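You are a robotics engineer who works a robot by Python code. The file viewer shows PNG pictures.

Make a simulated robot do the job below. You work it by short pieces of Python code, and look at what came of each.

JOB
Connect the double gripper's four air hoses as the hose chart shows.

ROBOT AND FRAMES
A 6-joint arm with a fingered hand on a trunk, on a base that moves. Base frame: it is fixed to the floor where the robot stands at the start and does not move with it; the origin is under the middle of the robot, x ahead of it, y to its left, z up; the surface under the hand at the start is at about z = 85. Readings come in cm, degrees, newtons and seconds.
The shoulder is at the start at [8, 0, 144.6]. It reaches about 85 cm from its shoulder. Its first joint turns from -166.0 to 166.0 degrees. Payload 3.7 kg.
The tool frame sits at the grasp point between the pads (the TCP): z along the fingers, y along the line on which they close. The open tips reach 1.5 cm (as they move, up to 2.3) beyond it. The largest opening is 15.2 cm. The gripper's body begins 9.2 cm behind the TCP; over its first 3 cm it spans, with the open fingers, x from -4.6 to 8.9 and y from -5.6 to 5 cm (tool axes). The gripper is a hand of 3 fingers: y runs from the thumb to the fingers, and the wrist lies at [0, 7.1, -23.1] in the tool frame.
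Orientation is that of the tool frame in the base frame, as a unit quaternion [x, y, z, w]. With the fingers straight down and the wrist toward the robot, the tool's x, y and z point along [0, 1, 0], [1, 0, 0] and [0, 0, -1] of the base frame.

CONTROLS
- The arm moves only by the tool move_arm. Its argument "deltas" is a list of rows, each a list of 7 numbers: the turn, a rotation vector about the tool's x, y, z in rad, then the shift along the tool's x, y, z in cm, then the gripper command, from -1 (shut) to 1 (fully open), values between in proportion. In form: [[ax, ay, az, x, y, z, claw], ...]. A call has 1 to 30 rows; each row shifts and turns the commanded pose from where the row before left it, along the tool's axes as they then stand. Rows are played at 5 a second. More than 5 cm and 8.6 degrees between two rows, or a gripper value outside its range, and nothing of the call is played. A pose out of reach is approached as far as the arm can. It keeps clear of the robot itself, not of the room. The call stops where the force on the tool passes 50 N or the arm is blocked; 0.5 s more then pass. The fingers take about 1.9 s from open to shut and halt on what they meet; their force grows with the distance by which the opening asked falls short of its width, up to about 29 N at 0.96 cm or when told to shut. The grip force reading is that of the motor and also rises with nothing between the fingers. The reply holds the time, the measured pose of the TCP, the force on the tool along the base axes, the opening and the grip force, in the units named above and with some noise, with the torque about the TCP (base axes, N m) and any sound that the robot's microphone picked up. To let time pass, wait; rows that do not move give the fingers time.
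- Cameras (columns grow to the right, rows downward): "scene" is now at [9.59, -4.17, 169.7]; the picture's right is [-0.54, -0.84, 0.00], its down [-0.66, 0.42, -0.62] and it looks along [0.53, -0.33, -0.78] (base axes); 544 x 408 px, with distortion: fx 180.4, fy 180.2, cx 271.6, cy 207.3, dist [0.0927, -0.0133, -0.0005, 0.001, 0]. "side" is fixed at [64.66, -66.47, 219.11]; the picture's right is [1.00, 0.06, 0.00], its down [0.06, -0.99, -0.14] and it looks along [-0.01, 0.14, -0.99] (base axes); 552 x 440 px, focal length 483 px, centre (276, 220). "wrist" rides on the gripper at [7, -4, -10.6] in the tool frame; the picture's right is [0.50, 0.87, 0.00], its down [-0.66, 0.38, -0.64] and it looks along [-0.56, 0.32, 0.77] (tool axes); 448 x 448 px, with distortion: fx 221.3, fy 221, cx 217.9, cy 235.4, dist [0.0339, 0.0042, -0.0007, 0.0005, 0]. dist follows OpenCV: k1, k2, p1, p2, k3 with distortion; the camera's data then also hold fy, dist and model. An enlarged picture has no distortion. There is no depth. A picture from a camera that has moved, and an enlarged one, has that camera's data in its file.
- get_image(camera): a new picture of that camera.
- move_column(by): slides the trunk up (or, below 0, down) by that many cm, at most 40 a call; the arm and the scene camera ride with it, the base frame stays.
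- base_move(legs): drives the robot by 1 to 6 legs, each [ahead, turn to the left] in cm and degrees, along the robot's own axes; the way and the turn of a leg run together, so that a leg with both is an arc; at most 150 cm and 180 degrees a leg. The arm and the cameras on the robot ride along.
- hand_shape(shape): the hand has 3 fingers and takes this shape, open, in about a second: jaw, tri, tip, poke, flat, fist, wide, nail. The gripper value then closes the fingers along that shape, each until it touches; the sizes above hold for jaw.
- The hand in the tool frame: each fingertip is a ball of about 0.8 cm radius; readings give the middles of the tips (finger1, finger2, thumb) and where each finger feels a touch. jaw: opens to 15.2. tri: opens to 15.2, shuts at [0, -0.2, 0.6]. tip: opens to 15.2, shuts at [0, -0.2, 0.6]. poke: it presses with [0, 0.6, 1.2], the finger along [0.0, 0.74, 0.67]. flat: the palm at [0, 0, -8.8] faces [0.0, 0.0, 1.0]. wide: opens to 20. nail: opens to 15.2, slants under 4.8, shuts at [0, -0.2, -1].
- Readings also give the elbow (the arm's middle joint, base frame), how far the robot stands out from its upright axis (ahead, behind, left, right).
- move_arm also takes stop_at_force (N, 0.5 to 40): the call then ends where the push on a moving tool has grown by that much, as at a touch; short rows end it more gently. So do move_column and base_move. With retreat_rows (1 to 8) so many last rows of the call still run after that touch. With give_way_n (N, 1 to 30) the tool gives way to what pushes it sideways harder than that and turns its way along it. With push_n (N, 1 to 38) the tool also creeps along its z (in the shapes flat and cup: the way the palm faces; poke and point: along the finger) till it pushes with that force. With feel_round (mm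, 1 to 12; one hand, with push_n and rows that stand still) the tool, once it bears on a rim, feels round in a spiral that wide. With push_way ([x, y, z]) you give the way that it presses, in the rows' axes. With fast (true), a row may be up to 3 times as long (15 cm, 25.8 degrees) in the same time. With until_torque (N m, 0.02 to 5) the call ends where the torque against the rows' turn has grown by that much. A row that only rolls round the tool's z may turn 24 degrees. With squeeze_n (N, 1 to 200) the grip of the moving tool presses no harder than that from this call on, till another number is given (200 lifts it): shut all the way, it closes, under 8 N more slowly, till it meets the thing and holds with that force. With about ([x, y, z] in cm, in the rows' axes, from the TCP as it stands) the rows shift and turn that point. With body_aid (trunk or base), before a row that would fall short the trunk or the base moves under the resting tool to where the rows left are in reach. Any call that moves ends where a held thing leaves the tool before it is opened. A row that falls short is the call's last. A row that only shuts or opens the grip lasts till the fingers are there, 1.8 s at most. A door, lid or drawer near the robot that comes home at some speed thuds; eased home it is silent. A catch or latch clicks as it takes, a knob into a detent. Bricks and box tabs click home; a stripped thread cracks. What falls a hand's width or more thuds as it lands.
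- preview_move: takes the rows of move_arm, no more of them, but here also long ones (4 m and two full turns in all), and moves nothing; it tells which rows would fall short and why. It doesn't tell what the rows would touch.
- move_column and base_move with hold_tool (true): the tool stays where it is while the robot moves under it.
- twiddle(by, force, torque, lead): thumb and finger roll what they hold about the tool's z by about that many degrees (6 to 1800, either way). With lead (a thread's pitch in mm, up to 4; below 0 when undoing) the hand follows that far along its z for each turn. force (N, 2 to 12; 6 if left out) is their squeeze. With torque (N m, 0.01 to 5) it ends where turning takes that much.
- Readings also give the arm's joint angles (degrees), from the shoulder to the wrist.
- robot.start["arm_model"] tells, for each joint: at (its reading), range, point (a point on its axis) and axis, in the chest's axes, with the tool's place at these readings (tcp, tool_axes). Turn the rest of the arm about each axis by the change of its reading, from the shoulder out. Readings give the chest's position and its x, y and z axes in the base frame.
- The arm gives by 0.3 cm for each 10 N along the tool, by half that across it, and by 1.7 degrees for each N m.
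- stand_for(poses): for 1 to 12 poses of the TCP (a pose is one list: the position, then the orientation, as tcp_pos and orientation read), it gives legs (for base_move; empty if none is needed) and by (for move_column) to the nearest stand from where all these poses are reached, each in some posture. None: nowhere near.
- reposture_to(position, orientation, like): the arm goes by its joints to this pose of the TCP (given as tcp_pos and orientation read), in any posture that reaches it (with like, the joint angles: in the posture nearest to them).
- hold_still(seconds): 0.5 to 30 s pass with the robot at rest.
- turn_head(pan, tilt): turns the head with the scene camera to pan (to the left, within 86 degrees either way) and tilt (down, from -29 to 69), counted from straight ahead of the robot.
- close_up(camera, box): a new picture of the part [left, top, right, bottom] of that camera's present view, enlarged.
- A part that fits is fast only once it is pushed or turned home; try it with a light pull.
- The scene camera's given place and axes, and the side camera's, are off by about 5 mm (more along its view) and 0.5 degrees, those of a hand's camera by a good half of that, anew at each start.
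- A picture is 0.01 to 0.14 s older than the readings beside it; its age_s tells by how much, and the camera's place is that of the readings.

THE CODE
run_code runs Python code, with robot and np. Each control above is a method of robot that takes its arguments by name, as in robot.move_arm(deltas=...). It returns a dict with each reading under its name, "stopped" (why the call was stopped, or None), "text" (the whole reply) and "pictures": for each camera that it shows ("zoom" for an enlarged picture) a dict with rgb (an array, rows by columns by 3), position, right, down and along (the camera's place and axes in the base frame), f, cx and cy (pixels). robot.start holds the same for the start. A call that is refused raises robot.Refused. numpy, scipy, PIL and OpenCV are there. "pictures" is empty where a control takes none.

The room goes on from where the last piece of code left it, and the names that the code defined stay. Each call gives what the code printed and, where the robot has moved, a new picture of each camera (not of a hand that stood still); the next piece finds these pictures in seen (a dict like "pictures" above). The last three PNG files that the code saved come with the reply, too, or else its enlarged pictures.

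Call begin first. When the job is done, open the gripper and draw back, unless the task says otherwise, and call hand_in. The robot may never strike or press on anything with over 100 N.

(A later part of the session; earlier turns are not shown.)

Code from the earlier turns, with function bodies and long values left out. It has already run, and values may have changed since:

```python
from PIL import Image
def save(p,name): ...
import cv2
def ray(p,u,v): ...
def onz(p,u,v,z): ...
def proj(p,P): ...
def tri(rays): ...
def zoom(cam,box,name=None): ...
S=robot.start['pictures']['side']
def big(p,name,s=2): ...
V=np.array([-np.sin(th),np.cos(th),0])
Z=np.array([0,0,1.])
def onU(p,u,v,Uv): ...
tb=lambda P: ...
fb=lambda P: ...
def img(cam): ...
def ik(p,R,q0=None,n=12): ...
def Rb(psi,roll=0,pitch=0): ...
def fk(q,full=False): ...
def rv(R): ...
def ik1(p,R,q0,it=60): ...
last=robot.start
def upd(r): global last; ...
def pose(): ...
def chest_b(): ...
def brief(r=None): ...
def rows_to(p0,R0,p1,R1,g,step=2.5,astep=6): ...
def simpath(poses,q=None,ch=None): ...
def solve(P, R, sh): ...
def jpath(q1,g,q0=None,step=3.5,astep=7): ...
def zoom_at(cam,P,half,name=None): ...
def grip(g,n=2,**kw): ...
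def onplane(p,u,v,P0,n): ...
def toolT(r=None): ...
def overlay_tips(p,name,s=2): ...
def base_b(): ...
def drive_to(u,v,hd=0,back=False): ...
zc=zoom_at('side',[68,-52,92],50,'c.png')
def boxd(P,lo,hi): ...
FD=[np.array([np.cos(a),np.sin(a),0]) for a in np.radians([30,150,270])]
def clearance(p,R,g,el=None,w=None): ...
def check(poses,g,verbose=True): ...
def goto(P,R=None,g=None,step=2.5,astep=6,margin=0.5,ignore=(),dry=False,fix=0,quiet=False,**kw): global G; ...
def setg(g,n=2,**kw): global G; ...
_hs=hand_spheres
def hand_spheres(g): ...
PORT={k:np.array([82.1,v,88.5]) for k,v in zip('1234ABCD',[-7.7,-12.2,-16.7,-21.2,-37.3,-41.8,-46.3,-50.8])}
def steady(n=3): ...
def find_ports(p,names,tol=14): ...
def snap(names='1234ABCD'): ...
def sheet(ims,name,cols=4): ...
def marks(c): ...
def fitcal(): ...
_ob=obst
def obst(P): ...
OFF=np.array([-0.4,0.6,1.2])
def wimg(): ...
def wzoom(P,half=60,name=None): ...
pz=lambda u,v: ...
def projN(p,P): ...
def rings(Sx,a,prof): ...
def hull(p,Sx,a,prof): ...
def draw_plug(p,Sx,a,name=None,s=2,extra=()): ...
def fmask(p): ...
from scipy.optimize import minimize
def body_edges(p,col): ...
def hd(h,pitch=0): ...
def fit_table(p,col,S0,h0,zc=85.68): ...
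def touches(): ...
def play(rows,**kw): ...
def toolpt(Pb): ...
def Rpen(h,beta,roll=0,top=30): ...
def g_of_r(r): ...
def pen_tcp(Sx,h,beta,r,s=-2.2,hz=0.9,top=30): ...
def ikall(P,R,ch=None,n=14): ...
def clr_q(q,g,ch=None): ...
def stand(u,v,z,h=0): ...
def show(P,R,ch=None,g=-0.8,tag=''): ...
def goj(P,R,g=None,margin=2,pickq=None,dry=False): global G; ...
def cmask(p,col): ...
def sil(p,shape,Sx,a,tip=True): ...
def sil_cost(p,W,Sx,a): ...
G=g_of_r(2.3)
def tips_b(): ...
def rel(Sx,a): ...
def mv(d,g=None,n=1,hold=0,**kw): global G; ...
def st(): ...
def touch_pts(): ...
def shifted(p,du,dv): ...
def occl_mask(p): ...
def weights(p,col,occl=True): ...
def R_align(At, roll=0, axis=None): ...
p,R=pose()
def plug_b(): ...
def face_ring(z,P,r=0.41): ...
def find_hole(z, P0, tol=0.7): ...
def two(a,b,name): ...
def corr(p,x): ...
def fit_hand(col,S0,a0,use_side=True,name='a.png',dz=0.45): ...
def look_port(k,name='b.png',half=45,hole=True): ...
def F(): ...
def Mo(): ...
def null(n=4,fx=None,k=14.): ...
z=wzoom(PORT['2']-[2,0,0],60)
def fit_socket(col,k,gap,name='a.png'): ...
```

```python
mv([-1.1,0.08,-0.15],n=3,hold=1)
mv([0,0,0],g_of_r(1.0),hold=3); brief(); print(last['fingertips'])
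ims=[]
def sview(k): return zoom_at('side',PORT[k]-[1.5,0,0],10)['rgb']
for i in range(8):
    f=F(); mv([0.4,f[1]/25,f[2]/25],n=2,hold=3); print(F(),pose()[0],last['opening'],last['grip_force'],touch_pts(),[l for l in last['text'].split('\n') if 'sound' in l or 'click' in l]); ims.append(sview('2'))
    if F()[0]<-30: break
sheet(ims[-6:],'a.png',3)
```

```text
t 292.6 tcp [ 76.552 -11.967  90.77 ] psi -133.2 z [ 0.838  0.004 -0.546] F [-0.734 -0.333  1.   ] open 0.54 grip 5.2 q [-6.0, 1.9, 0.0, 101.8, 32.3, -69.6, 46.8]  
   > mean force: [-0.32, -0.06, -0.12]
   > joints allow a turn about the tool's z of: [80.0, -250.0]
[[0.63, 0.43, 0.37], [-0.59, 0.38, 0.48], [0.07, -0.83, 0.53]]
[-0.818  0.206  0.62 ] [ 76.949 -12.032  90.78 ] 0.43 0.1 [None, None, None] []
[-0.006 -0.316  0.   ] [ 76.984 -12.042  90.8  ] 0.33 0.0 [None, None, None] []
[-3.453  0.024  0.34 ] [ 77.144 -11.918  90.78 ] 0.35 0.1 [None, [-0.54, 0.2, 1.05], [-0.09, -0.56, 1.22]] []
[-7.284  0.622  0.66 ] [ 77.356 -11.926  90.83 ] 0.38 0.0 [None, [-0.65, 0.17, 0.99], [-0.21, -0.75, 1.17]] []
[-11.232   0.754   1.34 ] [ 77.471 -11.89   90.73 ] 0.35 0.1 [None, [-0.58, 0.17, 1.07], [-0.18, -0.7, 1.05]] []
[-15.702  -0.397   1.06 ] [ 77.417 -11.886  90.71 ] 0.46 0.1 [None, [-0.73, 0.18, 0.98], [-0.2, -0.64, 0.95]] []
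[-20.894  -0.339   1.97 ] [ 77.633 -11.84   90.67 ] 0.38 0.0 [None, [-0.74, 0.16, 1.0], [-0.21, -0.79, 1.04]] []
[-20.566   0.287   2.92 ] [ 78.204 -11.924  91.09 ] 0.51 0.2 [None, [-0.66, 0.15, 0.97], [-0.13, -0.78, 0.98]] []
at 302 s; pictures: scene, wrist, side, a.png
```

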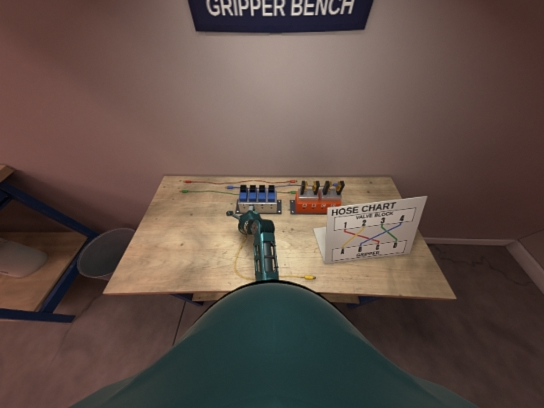

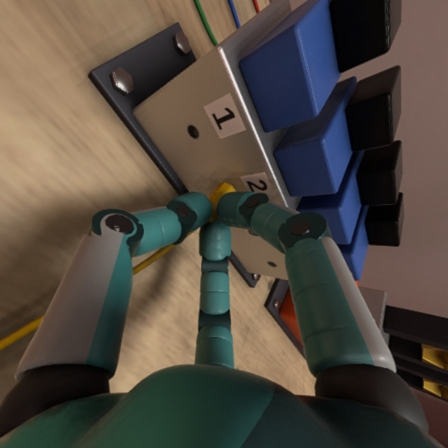

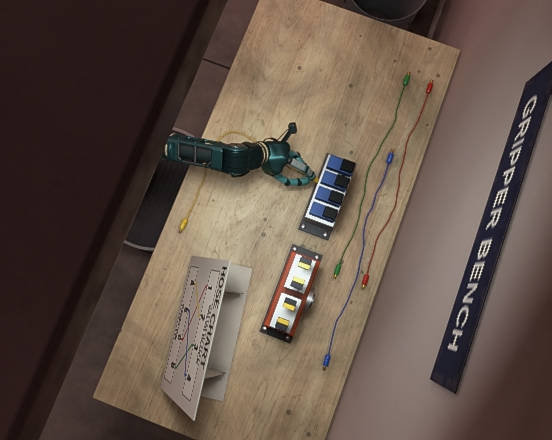

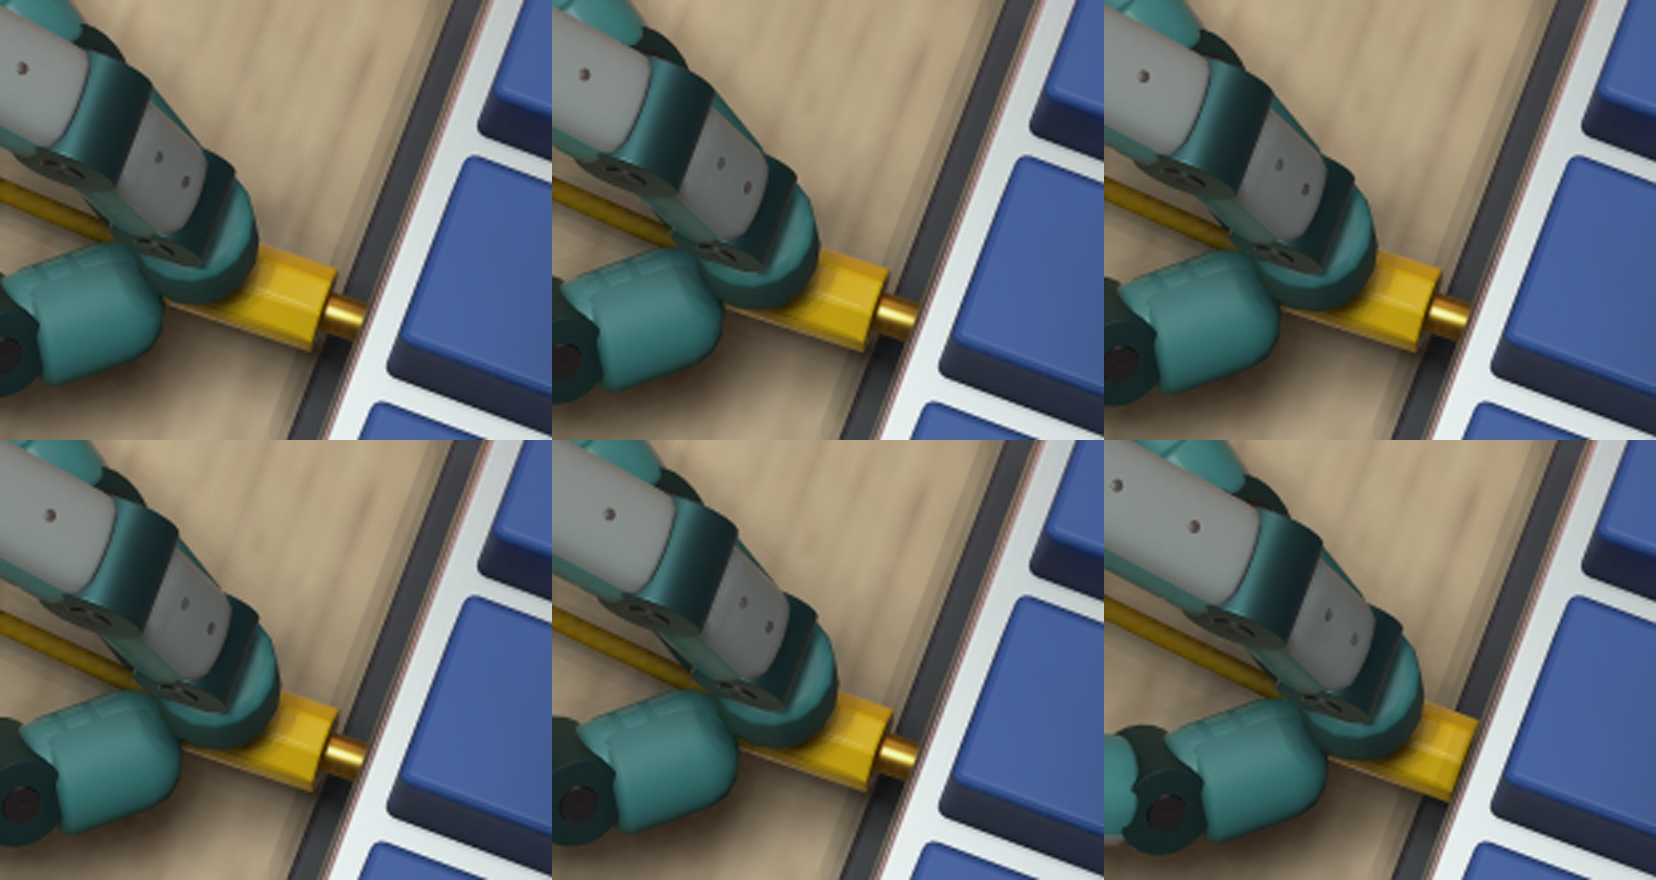

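```python
print(last['text'])
for i in range(2):
    f=F(); mv([0.35,f[1]/25,f[2]/25],n=2,hold=3); print(F(),pose()[0]); brief()
mv([-2.4,0,0],n=6,hold=2); print(F())
mv([-0.3,0,0],g_of_r(2.3),hold=2)
mv([-1.5,0,3],n=3,hold=2); brief()
two(wzoom(PORT['2']-[1.5,0,0],45)['rgb'],zoom_at('side',PORT['2']-[2.0,0,0],14)['rgb'],'a.png')
```

```text
clock: 302.2
tcp_pos: [71.12, -34.64, 91.09]
orientation: [0.877, 0.099, 0.432, 0.187]
force: [-17.5, 5.0, 3.7]
mean force: [-19.55, 6.39, 2.92]
moment: [0.06, 0.14, -0.01]
opening: 0.51
grip_force: 0.2
shape: jaw
fingertips: [[0.94, 0.48, 0.57], [-0.95, 0.54, 0.66], [0.08, -1.09, 0.54]]
touch: [-, [-0.66, 0.15, 0.97], [-0.13, -0.78, 0.98]]
joint angles: [-5.6, 5.5, 0.0, 98.1, 32.6, -70.5, 46.9]
elbow: [27.44, -30.59, 103.89]
joints allow a turn about the tool's z of: [80.0, -250.0]
trunk travel left (down, up): [-73.6, 10.4]
robot x, y, heading: [12.82, -27.06, -16.6]
stands out: [59.8, 26.8, 30.4, 30.4]
chest position: [12.71, -26.94, 137.57]
chest axes: [[0.9583, -0.2858, 0.0036], [0.2858, 0.9583, 0.0001], [-0.0035, 0.0009, 1.0]]
head pan, tilt: [0.0, 55.1]
heard: snap
[-23.165  -0.816   3.19 ] [ 78.318 -11.752  91.15 ]
t 303.5 tcp [ 78.318 -11.752  91.15 ] psi -134.0 z [ 0.827  0.007 -0.562] F [-22.443  -0.915   3.   ] open 0.41 grip 0.0 q [-5.6, 5.9, 0.0, 97.8, 32.5, -70.9, 47.2]  
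   > mean force: [-22.36, 6.11, 3.19]
   > touch: [-, [-0.7, 0.24, 0.97], [-0.21, -0.82, 1.01]]
   > joints allow a turn about the tool's z of: [80.0, -250.0]
[-28.118  -0.148   3.3  ] [ 78.356 -11.74   91.19 ]
t 304.8 tcp [ 78.356 -11.74   91.19 ] psi -134.1 z [ 0.825  0.006 -0.565] F [-27.311  -0.756   4.1  ] open 0.4 grip 0.1 q [-5.6, 6.3, 0.0, 97.5, 32.6, -71.3, 47.3]  
   > mean force: [-26.89, 8.22, 3.3]
   > touch: [-, [-0.68, 0.24, 1.01], [-0.16, -0.89, 0.99]]
   > joints allow a turn about the tool's z of: [80.0, -250.0]
[-0.393 -0.049  0.41 ]
t 308.9 tcp [ 75.85  -11.934  94.1  ] psi -133.3 z [ 0.838  0.003 -0.546] F [-0.507 -0.053  0.2  ] open 3.06 grip 0.0 q [-6.2, 1.5, 0.0, 109.7, 31.0, -75.9, 51.0]  
   > mean force: [0.14, -0.62, 0.32]
   > joints allow a turn about the tool's z of: [160.0, -330.0]
at 309 s; pictures: scene, wrist, side, a.png
```

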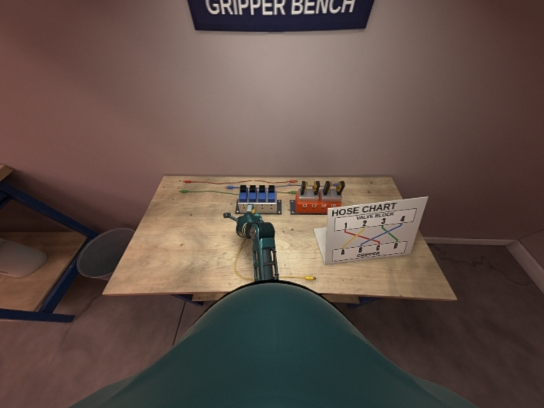

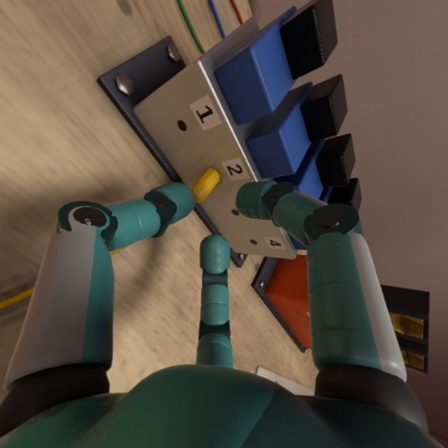

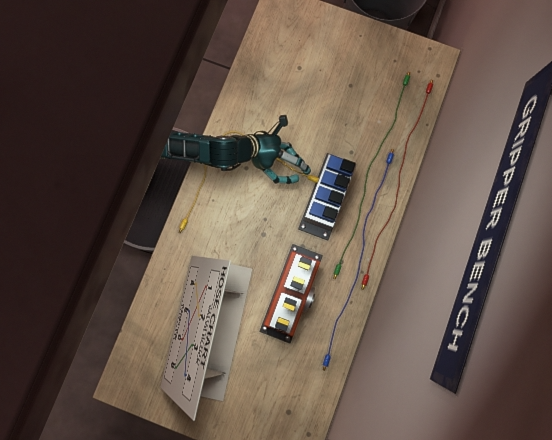

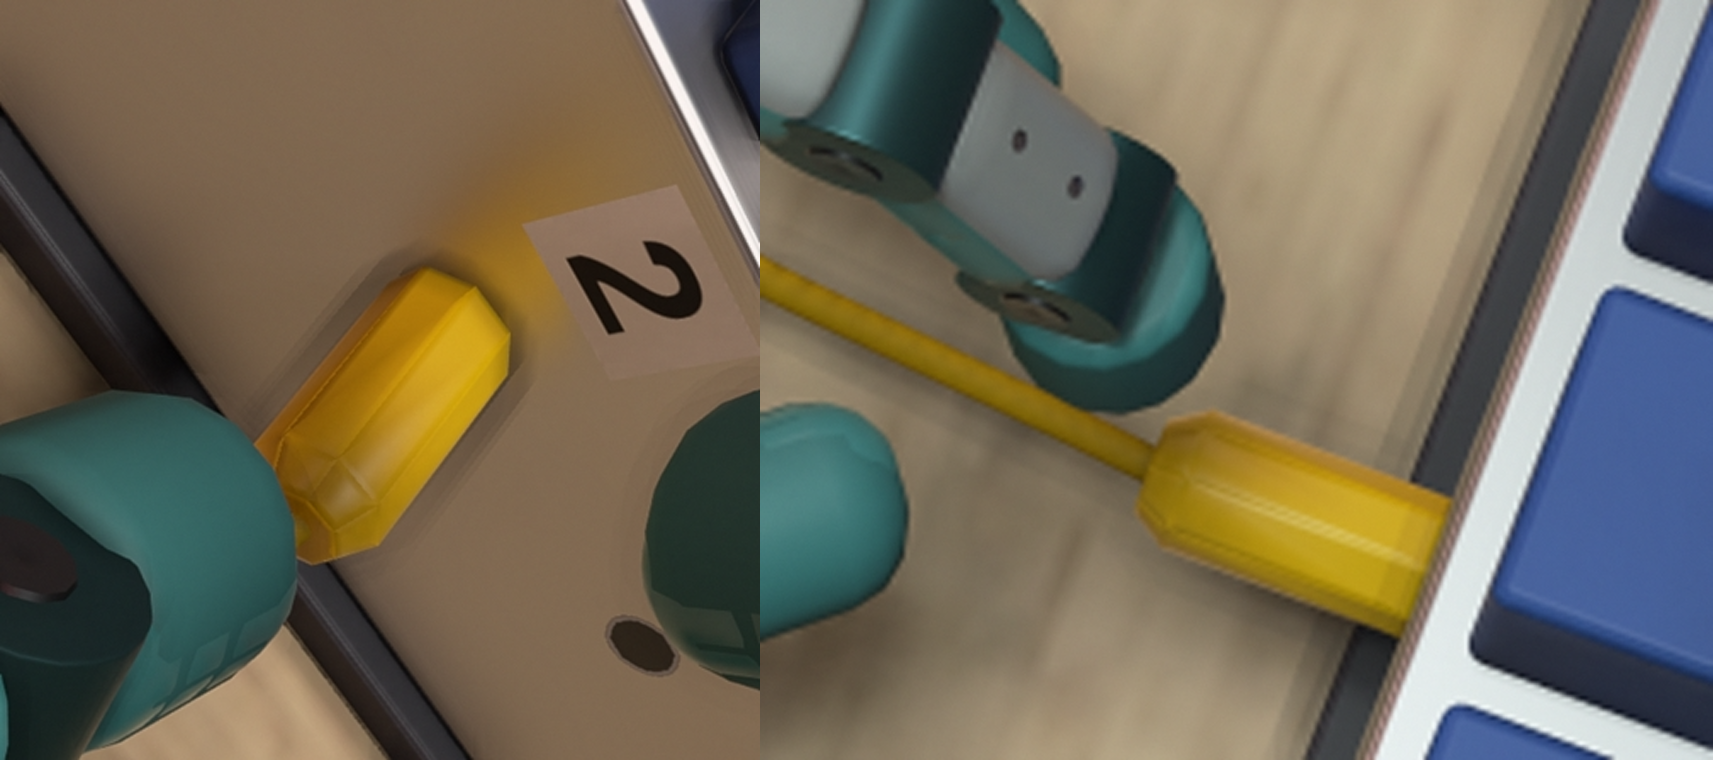

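```python
setg(0.3)
goto([73,-16,100],Rpen(0,40),quiet=True)
goto([70,-24,104],Rpen(-35,35)); steady(1); Wa=wimg(); big(Wa,'a.png')
goto([76,-28,100],Rpen(-45,45)); steady(1); Wb=wimg(); big(Wb,'b.png')
```

```text
  check: ikerr 0.00 qend [ -5.   0.   0. 137.   7. -92.  87.] {}
t 313.2 tcp [ 69.969 -23.988 103.82 ] psi -170.4 z [ 0.665 -0.473 -0.577] F [-0.352 -0.214 -0.4  ] open 9.74 grip 0.0 q [-5.4, 0.4, 0.0, 136.4, 7.2, -92.0, 87.8]  
   > joints allow a turn about the tool's z of: [70.0, -30.0]
  check: ikerr 0.00 qend [  2.  12.   0. 117.  11. -91.  94.] {'valve': (3.5, 8), 'grip': (4.8, 0)}
t 315.0 tcp [ 75.85  -27.907 100.23 ] psi 174.2 z [ 0.501 -0.498 -0.708] F [-0.011  1.044 -0.2  ] open 9.74 grip 0.2 q [2.2, 12.6, 0.0, 117.2, 10.9, -91.3, 93.6]  
   > joints allow a turn about the tool's z of: [70.0, -30.0]
at 316 s; pictures: scene, wrist, side, a.png, b.png
```

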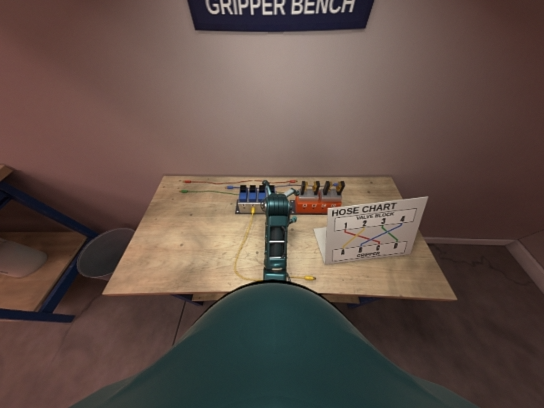

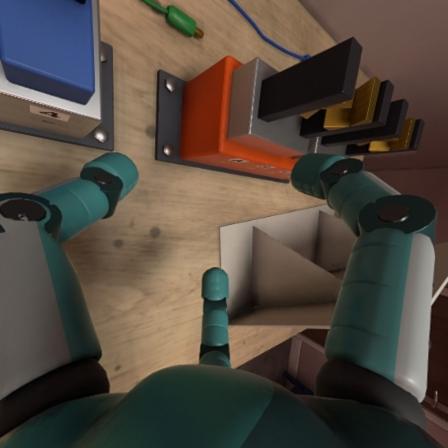

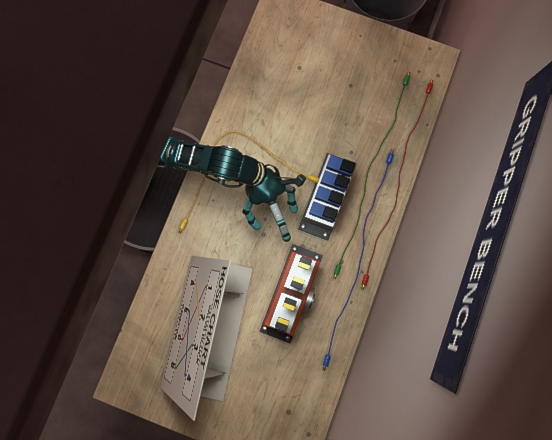

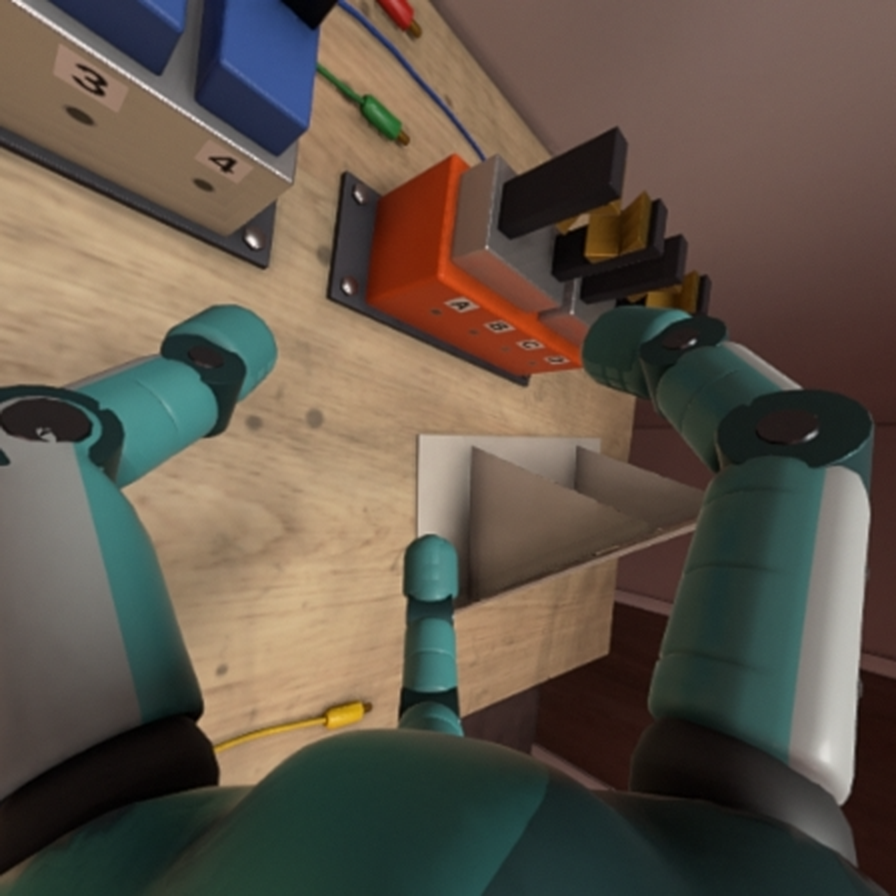

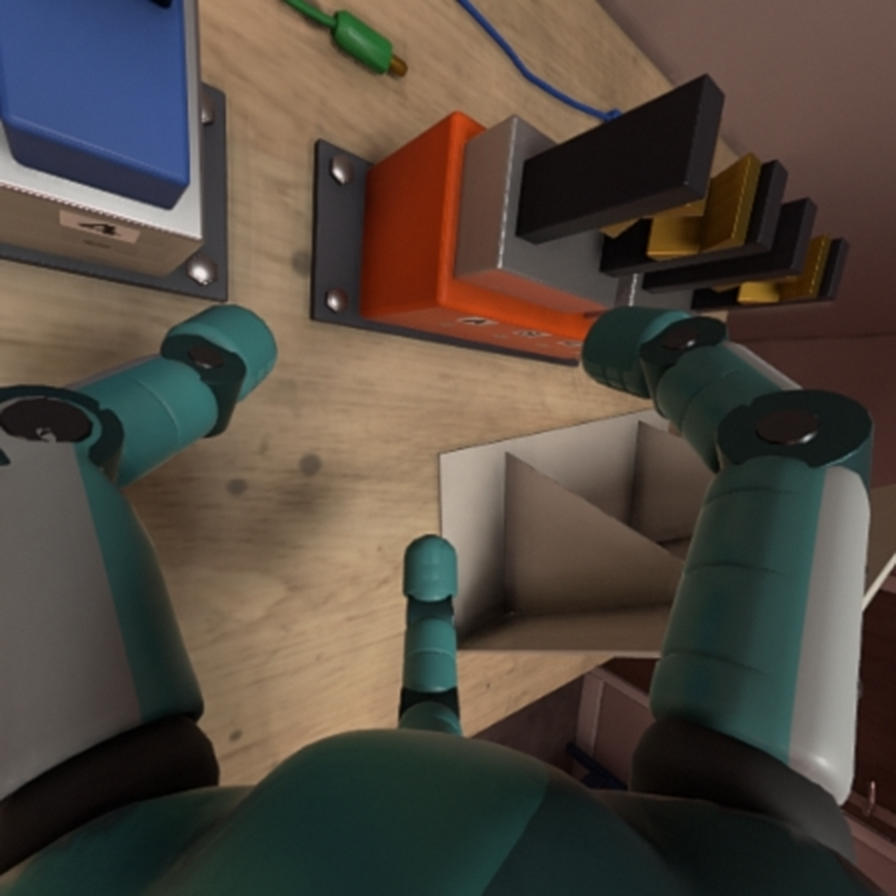

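```python
print('foot corner',tb(tri([ray(Wa,209.5,217),ray(Wb,220,227)])[0]),tb(onz(Wa,209.5,217,85.3)),tb(onz(Wb,220,227,85.3)))
print('rib foot',tb(onz(Wa,236,223,85.3)),tb(onz(Wb,253,226,85.3)),'rib inner',tb(onz(Wb,256,306,85.3)))
print('rib edge',[tb(o+d*((-47.9-o@V)/(d@V))) for o,d in (ray(Wa,280,242),ray(Wa,325,261),ray(Wb,340,278))])
scn=img('scene'); zt2=zoom_at('scene',[64,-43,97],30,'a.png')
print('left edge',[tb(o+d*((vv-o@V)/(d@V))) for (o,d),vv in ((ray(Wa,235,301),-43.3),(ray(Wa,345,263),-42),(ray(Wb,235,325),-43.4),(ray(Wb,327,328),-42.6))])
print('side cam corners',[tb(onz(zc,u,v,zz_)) for u,v,zz_ in ((334,53,108.9),(165,32,85.2),(431,89,85.3))])
print('yellow far plug',tb(onz(Wa,172,357,85.7)))
```

```text
foot corner [ 72.723 -40.604  85.508] [ 72.753 -40.808  85.3  ] [ 72.687 -40.772  85.3  ]
rib foot [ 72.782 -48.218  85.3  ] [ 72.718 -48.142  85.3  ] rib inner [ 56.904 -51.635  85.3  ]
rib edge [array([ 69.805, -47.9  ,  95.428]), array([ 67.702, -47.9  , 102.648]), array([ 68.683, -47.9  , 100.37 ])]
left edge [array([ 59.34 , -43.3  ,  91.098]), array([ 67.926, -42.   , 106.606]), array([ 57.068, -43.4  ,  88.103]), array([ 64.634, -42.6  , 101.969])]
side cam corners [array([ 69.466, -41.96 , 108.9  ]), array([ 56.433, -43.99 ,  85.2  ]), array([ 73.403, -41.429,  85.3  ])]
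yellow far plug [ 50.087 -36.171  85.7  ]
at 316 s; pictures: a.png
```

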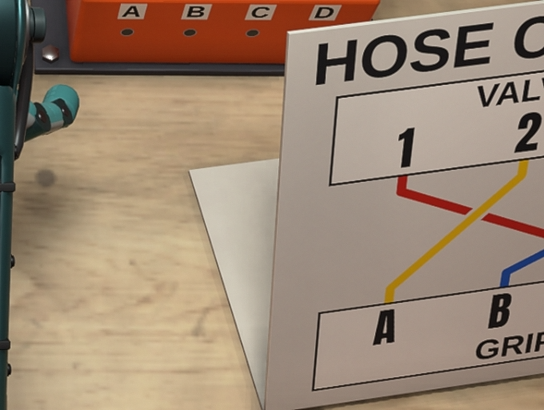

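```python
def tri_pts(a,b,c,n=14):
    a,b,c=map(np.array,(a,b,c)); return np.array([a+(b-a)*i/n+(c-a)*j/n for i in range(n+1) for j in range(n+1-i)])
RIB=tri_pts([72.7,-48.2,85.2],[57,-51.1,85.2],[67.3,-49,104],24)
cBL2=np.array([55.7,-43.5,85.2]);cTL2=np.array([68.8,-41.4,108.9]);f1=np.array([5.9,-35.3,0]);f1/=np.linalg.norm(f1); f2=cTL2-cBL2; f2-=f1*(f2@f1); LL=np.linalg.norm(f2); f2/=LL; f3=np.cross(f1,f2)
SEATED=['2']
def obst(P):
    o=_ob(P-OFF); Q=np.stack([(P-cBL2)@f1,(P-cBL2)@f2,(P-cBL2)@f3],-1)
    o['chart']=boxd(Q,[0,0,-0.3],[36,LL,0.3]); o['rib']=np.linalg.norm(P[:,None]-RIB[None],axis=-1).min(1)
    if SEATED: o['plugs']=np.minimum.reduce([boxd(P,PORT[k]+[-3.0,0,-0.3],PORT[k]+[0,0,-0.3])-0.75 for k in SEATED])
    return o
def ins_tcp(k,beta,roll,top=30,s=-2.4,gap=0.75,r=1.4):
    R=Rpen(0,beta,roll,top); t=R@[np.cos(np.radians(top)),np.sin(np.radians(top)),0]
    m=np.array([0,np.sin(np.radians(roll)),np.cos(np.radians(roll))])
    return PORT[k]+[-gap+s,0,-0.2]+0.5*m-0.6*R[:,2]+r/2*t,R
ch=stand(20.5,-22,137.6)
for k in 'DCB':
  for beta in (42,50,58):
    line=''
    for roll in (30,40,50,60,70,80):
        P,R=ins_tcp(k,beta,roll); m=99;who=''
        for dU in (0,-2.2):
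            q,e=ik1(P+[dU,0,0]-ch[0],R,[20,15,0,80,-10,-70,20])
            if e>0.1: m=-9;who='ik';break
            for kk,v in clr_q(q,g_of_r(1.6),ch).items():
                if kk in('chart','rib','table') and v[0]<m: m=v[0];who=kk[0]+str(v[1])
        line+=' %d:%.1f%s'%(roll,m,who)
    print(k,beta,line)
```

```text
D 42  30:-3.8c13 40:-4.2c13 50:-2.8c13 60:-0.9c13 70:-1.1t15 80:-2.8t15
D 50  30:-4.2c13 40:-3.6c13 50:-1.4c13 60:0.8c13 70:-0.9t15 80:-2.8t15
D 58  30:-3.1c13 40:-2.5c14 50:-0.4c14 60:1.5r6 70:-0.7t15 80:-2.8t15
C 42  30:-2.5c13 40:-0.4c13 50:1.6c13 60:1.5t15 70:-1.1t15 80:-2.8t15
C 50  30:-2.1c13 40:0.0c14 50:2.7r6 60:1.8t15 70:-0.9t15 80:-2.8t15
C 58  30:-1.3c13 40:1.0c14 50:2.8t9 60:2.0t15 70:-0.7t15 80:-2.8t15
B 42  30:1.2c14 40:3.0t9 50:2.4t10 60:1.5t15 70:-1.1t15 80:-2.8t15
B 50  30:1.1c14 40:3.2t9 50:2.7t9 60:1.8t15 70:-0.9t15 80:-2.8t15
B 58  30:2.1c14 40:3.3t9 50:2.8t9 60:2.0t15 70:-0.7t15 80:-2.8t15
at 316 s; pictures: none, as the robot has not moved
```

```python
def draw_arm(cam,P,half,name,shift=(0,0,0)):
    z=zoom_at(cam,P,half); p,R=pose(); Sx=hand_spheres(G); Q=p+Sx[:,:3]@R.T; rad=Sx[:,3]
    c,Rc=chest_b(); J=fk(np.array(last['joint angles']),True)[2]; el,w=c+Rc@J[3][0],c+Rc@J[5][0]
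    Q=np.vstack([Q]+[w+(el-w)*t for t in (0.2,0.4,0.6,0.8,1)]); rad=np.r_[rad,5.5,5.5,5.5,6,6.5]
    im=cv2.resize(z['rgb'],None,fx=2,fy=2,interpolation=cv2.INTER_CUBIC)
    for X,r in zip(Q,rad):
        X=fb(X+np.array(shift)); u,v=proj(z,X)*2; cv2.circle(im,(int(u),int(v)),int(2*r*z['f']/((X-z['position'])@z['along'])),(255,0,255),1)
    Image.fromarray(im).save(name)
draw_arm('side',[66,-20,110],65,'a.png',(0.5,-0.7,0))
draw_arm('scene',[66,-20,110],45,'b.png')
```

```text
at 316 s; pictures: a.png, b.png
```

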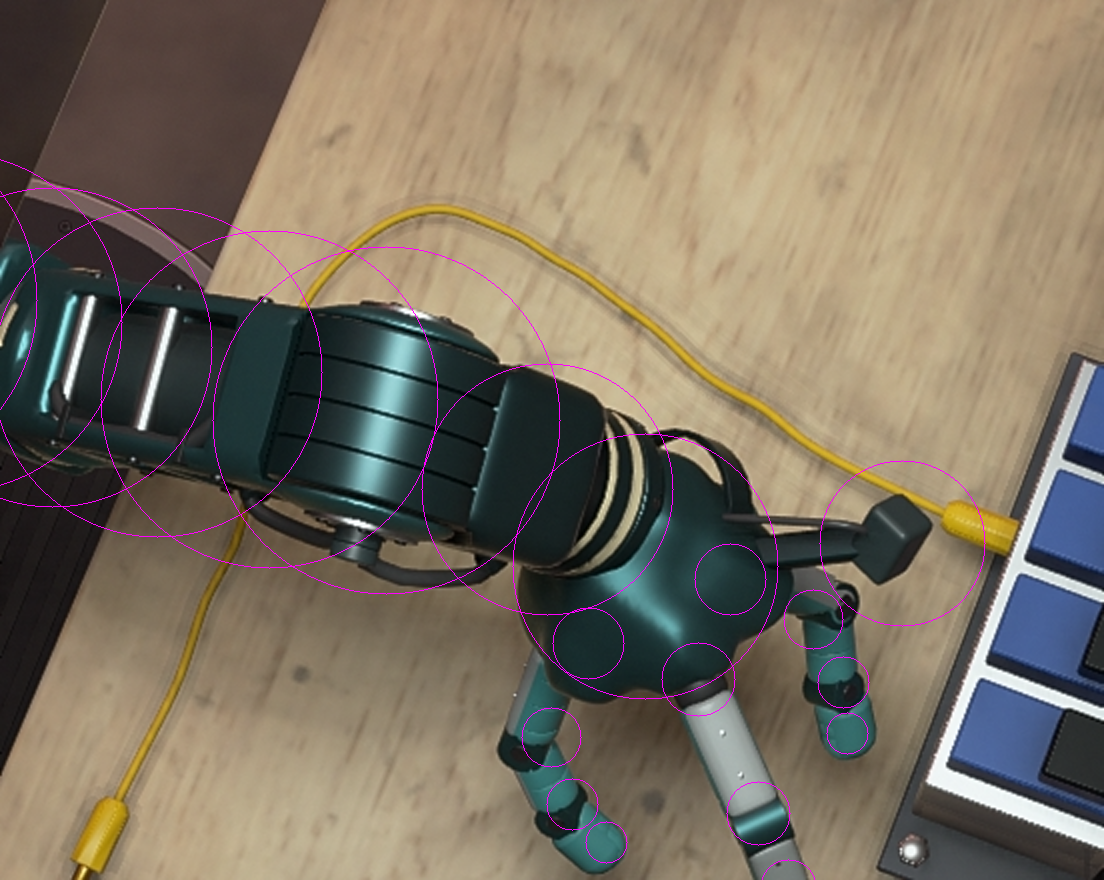

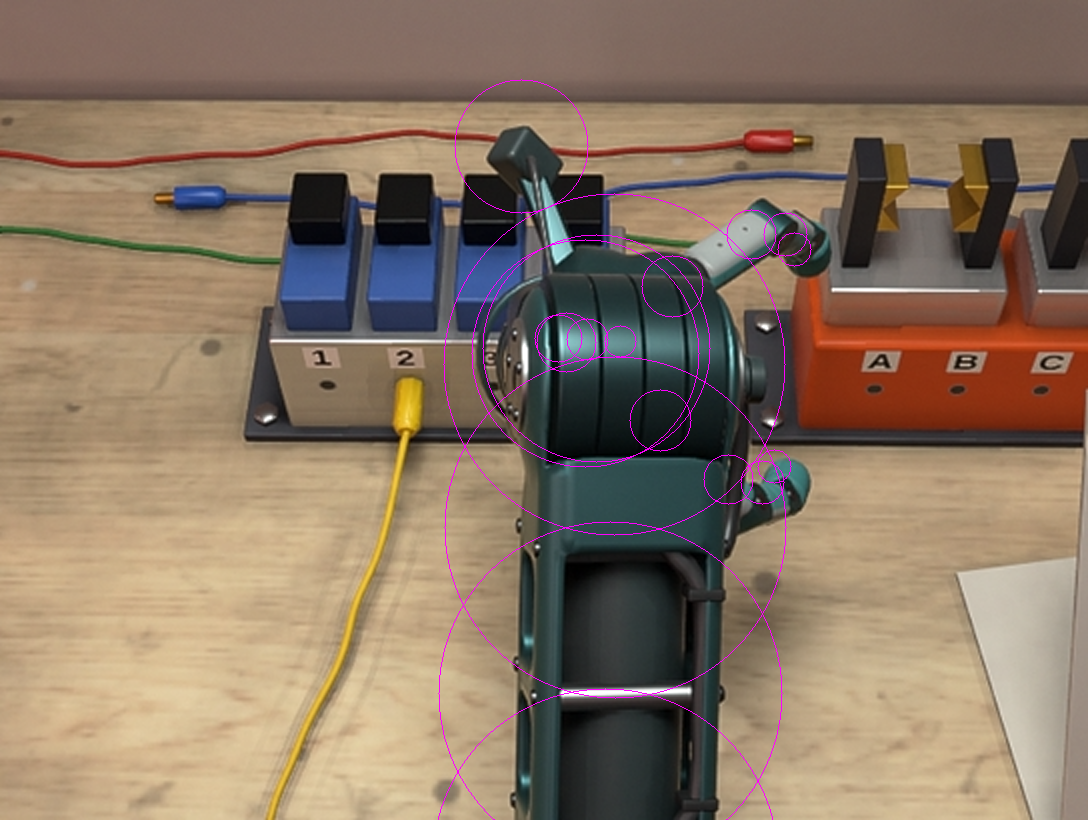

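```python
def hand_spheres(g):
    s=_hs(g)[:12]; r=0.8+(g+1)/2*7.6; k=(r-1.8)/6.6
    for i,d in enumerate(FD): s[4*i+2,:3]=d*(r+2.85-3.2*k)+[0,0,-4.2-0.5*k]
    return np.vstack([s,[[0,0,-11.8,4.7],[0,2.5,-17.3,3.7],[0,7.1,-23.1,4.7],[8,-4.6,-11.5,1.7],[0,4.8,-20.3,4.0]]])
def clearance(p,R,g,el=None,w=None):
    Sx=hand_spheres(g); P=p+Sx[:,:3]@R.T; rad=Sx[:,3]
    if el is not None:
        P=np.vstack([P]+[w+(el-w)*t for t in (0.15,0.3,0.45,0.6,0.8,1)]); rad=np.r_[rad,4.5,4.5,4.5,5,6,6.5]
    return {k:(float((v-rad).min()),int((v-rad).argmin())) for k,v in obst(P).items()}
for P,n in (([95.5,25.7,86.8],'g'),([102.6,25.7,86.8],'r'),([98.6,1,86.8],'b')):
    for ch in (stand(21,17,113),stand(21,17,118),stand(21,-8,115)):
        for tl in (0,5,10,15,20,25,30):
            s=ikall(P,Rb(90,tl),ch)
            if s: print(n,ch[0],'tilt',tl,[q.round(0) for q in s],Rb(90,tl)[:,2],{k:(round(v[0],1),v[1]) for k,v in clr_q(s[0],-0.5,ch).items() if v[0]<6}); break
```

```text
g [ 21.  17. 113.] tilt 0 [array([  -8.,   74.,    0.,   29.,   -6.,  -64., -171.])] [ 0.  0. -1.] {'table': (0.4, 0)}
g [ 21.  17. 118.] tilt 0 [array([  -8.,   73.,    0.,   20.,   -7.,  -54., -170.]), array([  -8.,   79.,    0.,    8.,   -7.,  -47., -169.])] [ 0.  0. -1.] {'table': (0.4, 0)}
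g [ 21.  -8. 115.] tilt 30 [array([ -35.,   69.,    0.,   23.,  -56.,  -40., -119.]), array([-35.,  69.,   0.,  23., 124.,  40.,  61.])] [ 0.5   -0.    -0.866] {'table': (-0.2, 0)}
r [ 21.  17. 113.] tilt 20 [array([  -8.,   70.,    0.,   30.,  -11.,  -41., -167.])] [ 0.342 -0.    -0.94 ] {'table': (-0.0, 0), 'wall': (1.6, 10)}
r [ 21.  17. 118.] tilt 25 [array([  -9.,   62.,    0.,   36.,  -14.,  -33., -164.])] [ 0.423 -0.    -0.906] {'table': (-0.1, 0), 'wall': (1.9, 9)}
b [ 21.  17. 113.] tilt 15 [array([  16.,   68.,    0.,   39., -164.,   53.,  -19.]), array([ 16.,  68.,   0.,  39.,  16., -53., 161.])] [ 0.259 -0.    -0.966] {'table': (0.1, 4), 'valve': (3.7, 13), 'wall': (5.1, 10)}
b [ 21.  17. 118.] tilt 15 [array([  16.,   66.,    0.,   31., -162.,   45.,  -22.]), array([ 16.,  66.,   0.,  31.,  18., -45., 158.])] [ 0.259 -0.    -0.966] {'table': (0.1, 4), 'valve': (3.7, 13), 'wall': (5.1, 10)}
b [ 21.  -8. 115.] tilt 10 [array([  -9.,   68.,    0.,   35.,   -8.,  -54., -169.])] [ 0.174 -0.    -0.985] {'table': (0.2, 0), 'valve': (4.5, 13), 'wall': (4.6, 10)}
at 316 s; pictures: none, as the robot has not moved
```

```python
setg(-0.35)
goto([68,-12,110],Rpen(0,40),quiet=True)
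goj(None,None,pickq=[-10,45,0,100,-10,-95,-165])
upd(robot.base_move(legs=[[-3,0]]))
drive_to(17.5,16,0)
p,h=base_b(); upd(robot.base_move(legs=[[float(20.6-p[0]),0]])); print(base_b(),last['stopped']); brief()
upd(robot.turn_head(pan=-10,tilt=50))
```

```text
Traceback (most recent call last):
  File "code63", line 3, in <module>
    goto([68,-12,110],Rpen(0,40),quiet=True)
    ~~~~^^^^^^^^^^^^^^^^^^^^^^^^^^^^^^^^^^^^
  File "code19", line 42, in goto
    if e>0.6: raise RuntimeError('reach %.2f'%e)
              ^^^^^^^^^^^^^^^^^^^^^^^^^^^^^^^^^^
RuntimeError: reach 2.53
at 317 s; pictures: scene, wrist, side
```

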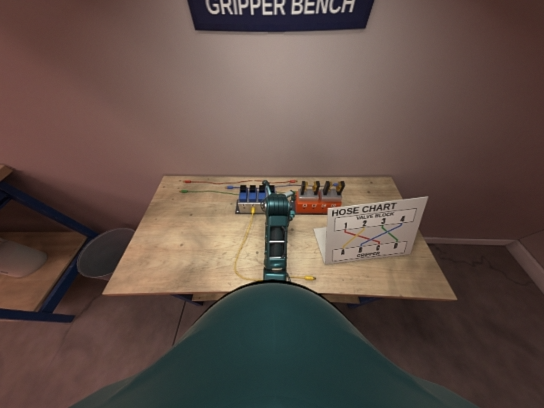

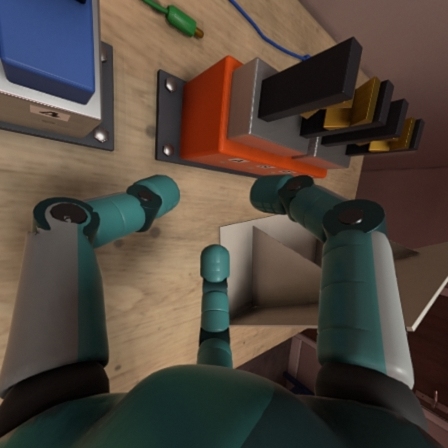

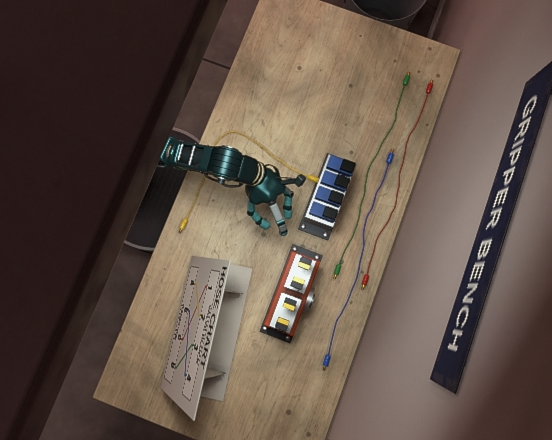

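```python
goj(None,None,pickq=[-15,35,0,110,10,-85,70])
goj(None,None,pickq=[-10,50,0,95,-10,-95,-165])
upd(robot.base_move(legs=[[-3,0]]))
drive_to(17.5,16,0)
p,h=base_b(); upd(robot.base_move(legs=[[float(20.6-p[0]),0]])); print(base_b(),last['stopped']); brief()
upd(robot.turn_head(pan=-10,tilt=50))
```

```text
goj [-15.  35.   0. 110.  10. -85.  70.] {'valve': (4.3, 8), 'grip': (6.1, 0)}
t 319.9 tcp [ 90.03   -9.675 121.88 ] psi -127.4 z [ 0.943 -0.22  -0.251] F [ 0.221 -0.036 -0.8  ] open 4.96 grip 0.1 q [-15.1, 35.3, 0.0, 109.4, 9.8, -84.9, 70.2]  
   > joints allow a turn about the tool's z of: [80.0, -260.0]
  goj [ -10.   50.    0.   95.  -10.  -95. -165.] {}
t 327.6 tcp [ 85.274 -12.361 116.48 ] psi 83.4 z [ 0.195  0.078 -0.978] F [ 0.059 -0.191  0.   ] open 4.96 grip 0.0 q [-10.0, 49.7, 0.0, 95.6, -9.8, -95.0, -165.3]  
   > joints allow a turn about the tool's z of: [60.0, 0.0]
[[0, 89.79776072125281], [37.65988056077786, 0], [0, -90.49776072125283]]
(array([18.513, 16.292]), np.float64(-2.6999999999999993)) None
t 339.2 tcp [ 83.675  21.893 116.3  ] psi 80.1 z [ 0.2    0.067 -0.977] F [ 0.912 -0.239  0.3  ] open 4.96 grip 0.2 q [-10.0, 49.7, 0.0, 95.7, -9.8, -95.0, -165.2]  
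(array([20.735, 16.084]), np.float64(-2.5)) None
t 340.6 tcp [ 85.849  21.806 116.3  ] psi 80.1 z [ 0.199  0.068 -0.978] F [-0.28   0.227 -1.   ] open 4.96 grip 0.1 q [-10.0, 49.6, 0.0, 95.7, -9.8, -95.0, -165.2]
at 342 s; pictures: scene, wrist, side
```

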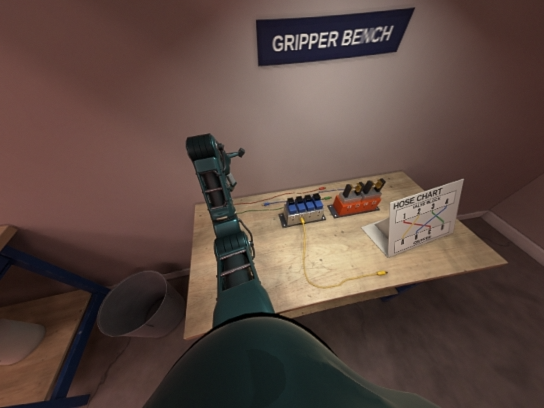

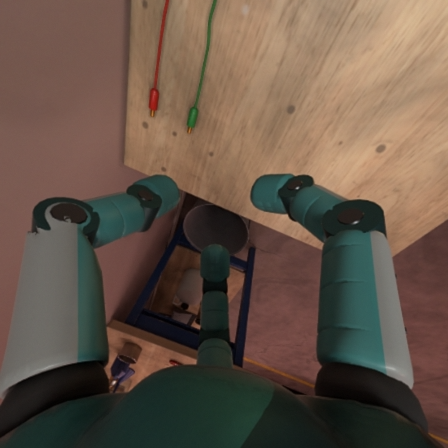

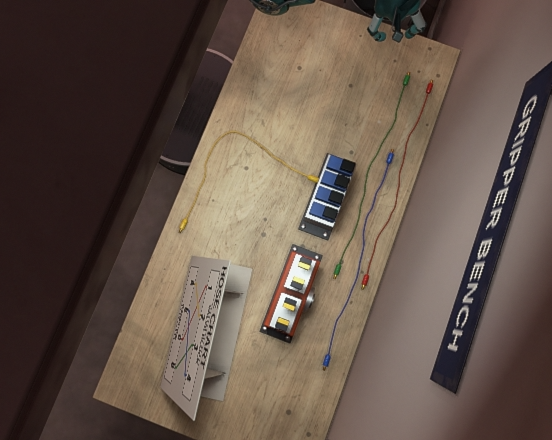

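```python
def side_xy(u,v,z=85.7,p=None):
    return tb(onz(p or S,u,v,z))
w=wimg()
print('green',tb(onz(w,193,117,85.7)),side_xy(407,78.5)); print('red',tb(onz(w,154,99,85.7)),side_xy(430,87.5)); print('corner',tb(onz(w,124,163,85)),side_xy(460,49,85), 'edge',tb(onz(w,131,5,85)))
upd(robot.move_column(by=-22)); brief(); print(chest_b()[0])
```

```text
green [95.112 26.735 85.7  ] [95.872 25.841 85.7  ]
red [102.271  26.82   85.7  ] [102.99   25.579  85.7  ]
corner [107.201  41.723  85.   ] [107.687  40.431  85.   ] edge [107.289  17.184  85.   ]
t 345.0 tcp [85.611 21.763 94.43 ] psi 80.1 z [ 0.2    0.067 -0.977] F [-0.244  0.448  0.7  ] open 4.96 grip 0.0 q [-10.0, 49.7, 0.0, 95.5, -9.8, -95.0, -165.2]  
[ 20.528  15.841 115.58 ]
at 345 s; pictures: scene, wrist, side
```

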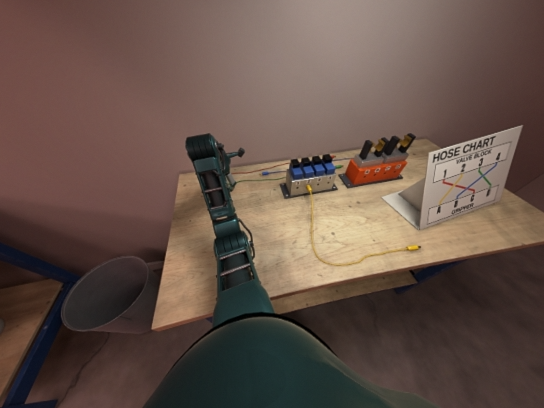

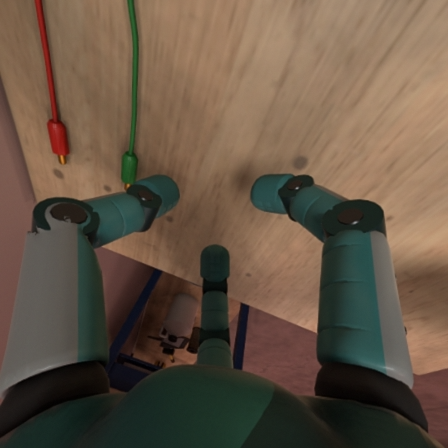

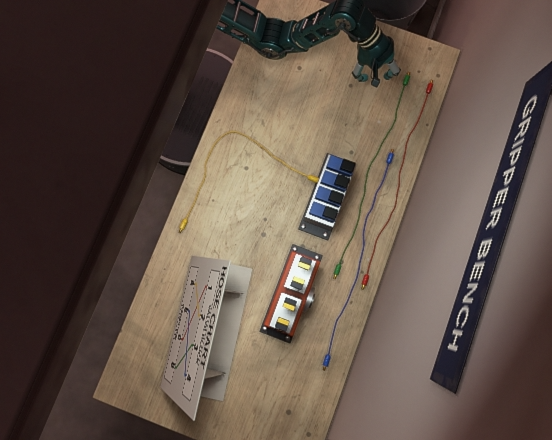

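```python
def locate(col,S0,h0,name='a.png',half=70):
    steady(1); z=wzoom(np.array(S0)-1.2*hd(h0),half); Sx,h=fit_table(z,col,np.array(S0,float),h0); draw_plug(z,Sx,hd(h),name); return Sx,h
setg(-0.4)
goto([94.8,26.3,90.5],Rb(88,3))
Sg,hg=locate('g',[95.1,28,85.7],90)
Pg=Sg-1.5*hd(hg)+[-0.3,0,0]; Pg[2]=86.4
goto(Pg+[0,0,1.6],Rb(hg-2,2),ignore=('table',),quiet=True)
goto(Pg,Rb(hg-2,2),step=0.2,ignore=('table',),stop_at_force=3)
setg(-1,4,squeeze_n=12); brief()
mv([0,0,3],n=4,hold=2); brief()
wzoom(pose()[0],60,'b.png');
```

```text
check: ikerr 0.01 qend [ -13.   70.    0.   40.   -9.  -68. -167.] {'table': (4.0, 0)}
t 347.0 tcp [94.749 26.421 90.38 ] psi 88.2 z [ 0.046  0.001 -0.999] F [-0.435  0.388 -0.4  ] open 4.57 grip 0.0 q [-13.2, 70.4, 0.0, 39.7, -9.0, -68.4, -167.3]  
   > joints allow a turn about the tool's z of: [20.0, 0.0]
plug shoulder [95.122 28.266 85.68 ] heading 90.9 fill 1.05
  check: ikerr 0.01 qend [ -14.   70.    0.   33.   -9.  -61. -166.] {'table': (-0.1, 4)}
t 350.8 tcp [94.965 26.604 86.65 ] psi 88.9 z [ 0.034 -0.005 -0.999] F [0.293 0.405 0.2  ] open 4.58 grip 0.0 q [-13.4, 70.1, 0.0, 32.2, -9.2, -61.3, -166.7] STOP stopped in row 9: the force on the tool changed by as much as was asked; the commanded pose now lies on the row's line, as far along as the tool got
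   > touch: [-, [-2.32, 1.88, 1.58], -]
   > joints allow a turn about the tool's z of: [10.0, 0.0]
   > stopped in row 9: the force on the tool changed by as much as was asked; the commanded pose now lies on the row's line, as far along as the tool got
t 353.5 tcp [94.98  26.588 86.64 ] psi 88.9 z [ 0.036 -0.002 -0.999] F [-0.501  0.263  1.9  ] open 1.95 grip 8.3 q [-13.4, 70.1, 0.0, 32.1, -9.2, -61.3, -166.7]  
   > mean force: [-0.02, 0.08, 0.72]
   > touch: [[1.08, 0.2, 0.58], [-0.98, 0.02, 0.53], [-0.12, -1.08, 0.69]]
   > joints allow a turn about the tool's z of: [10.0, 0.0]
t 354.7 tcp [94.886 26.621 88.04 ] psi 88.9 z [ 0.033  0.    -0.999] F [-0.955 -0.297 -1.1  ] open 0.58 grip 0.0 q [-13.4, 71.0, 0.0, 33.4, -9.0, -63.5, -167.1] STOP stopped in row 4: the held thing left the tool; the commanded pose is now the measured one
   > joints allow a turn about the tool's z of: [20.0, 0.0]
   > stopped in row 4: the held thing left the tool; the commanded pose is now the measured one
at 355 s; pictures: scene, wrist, side, a.png, b.png
```

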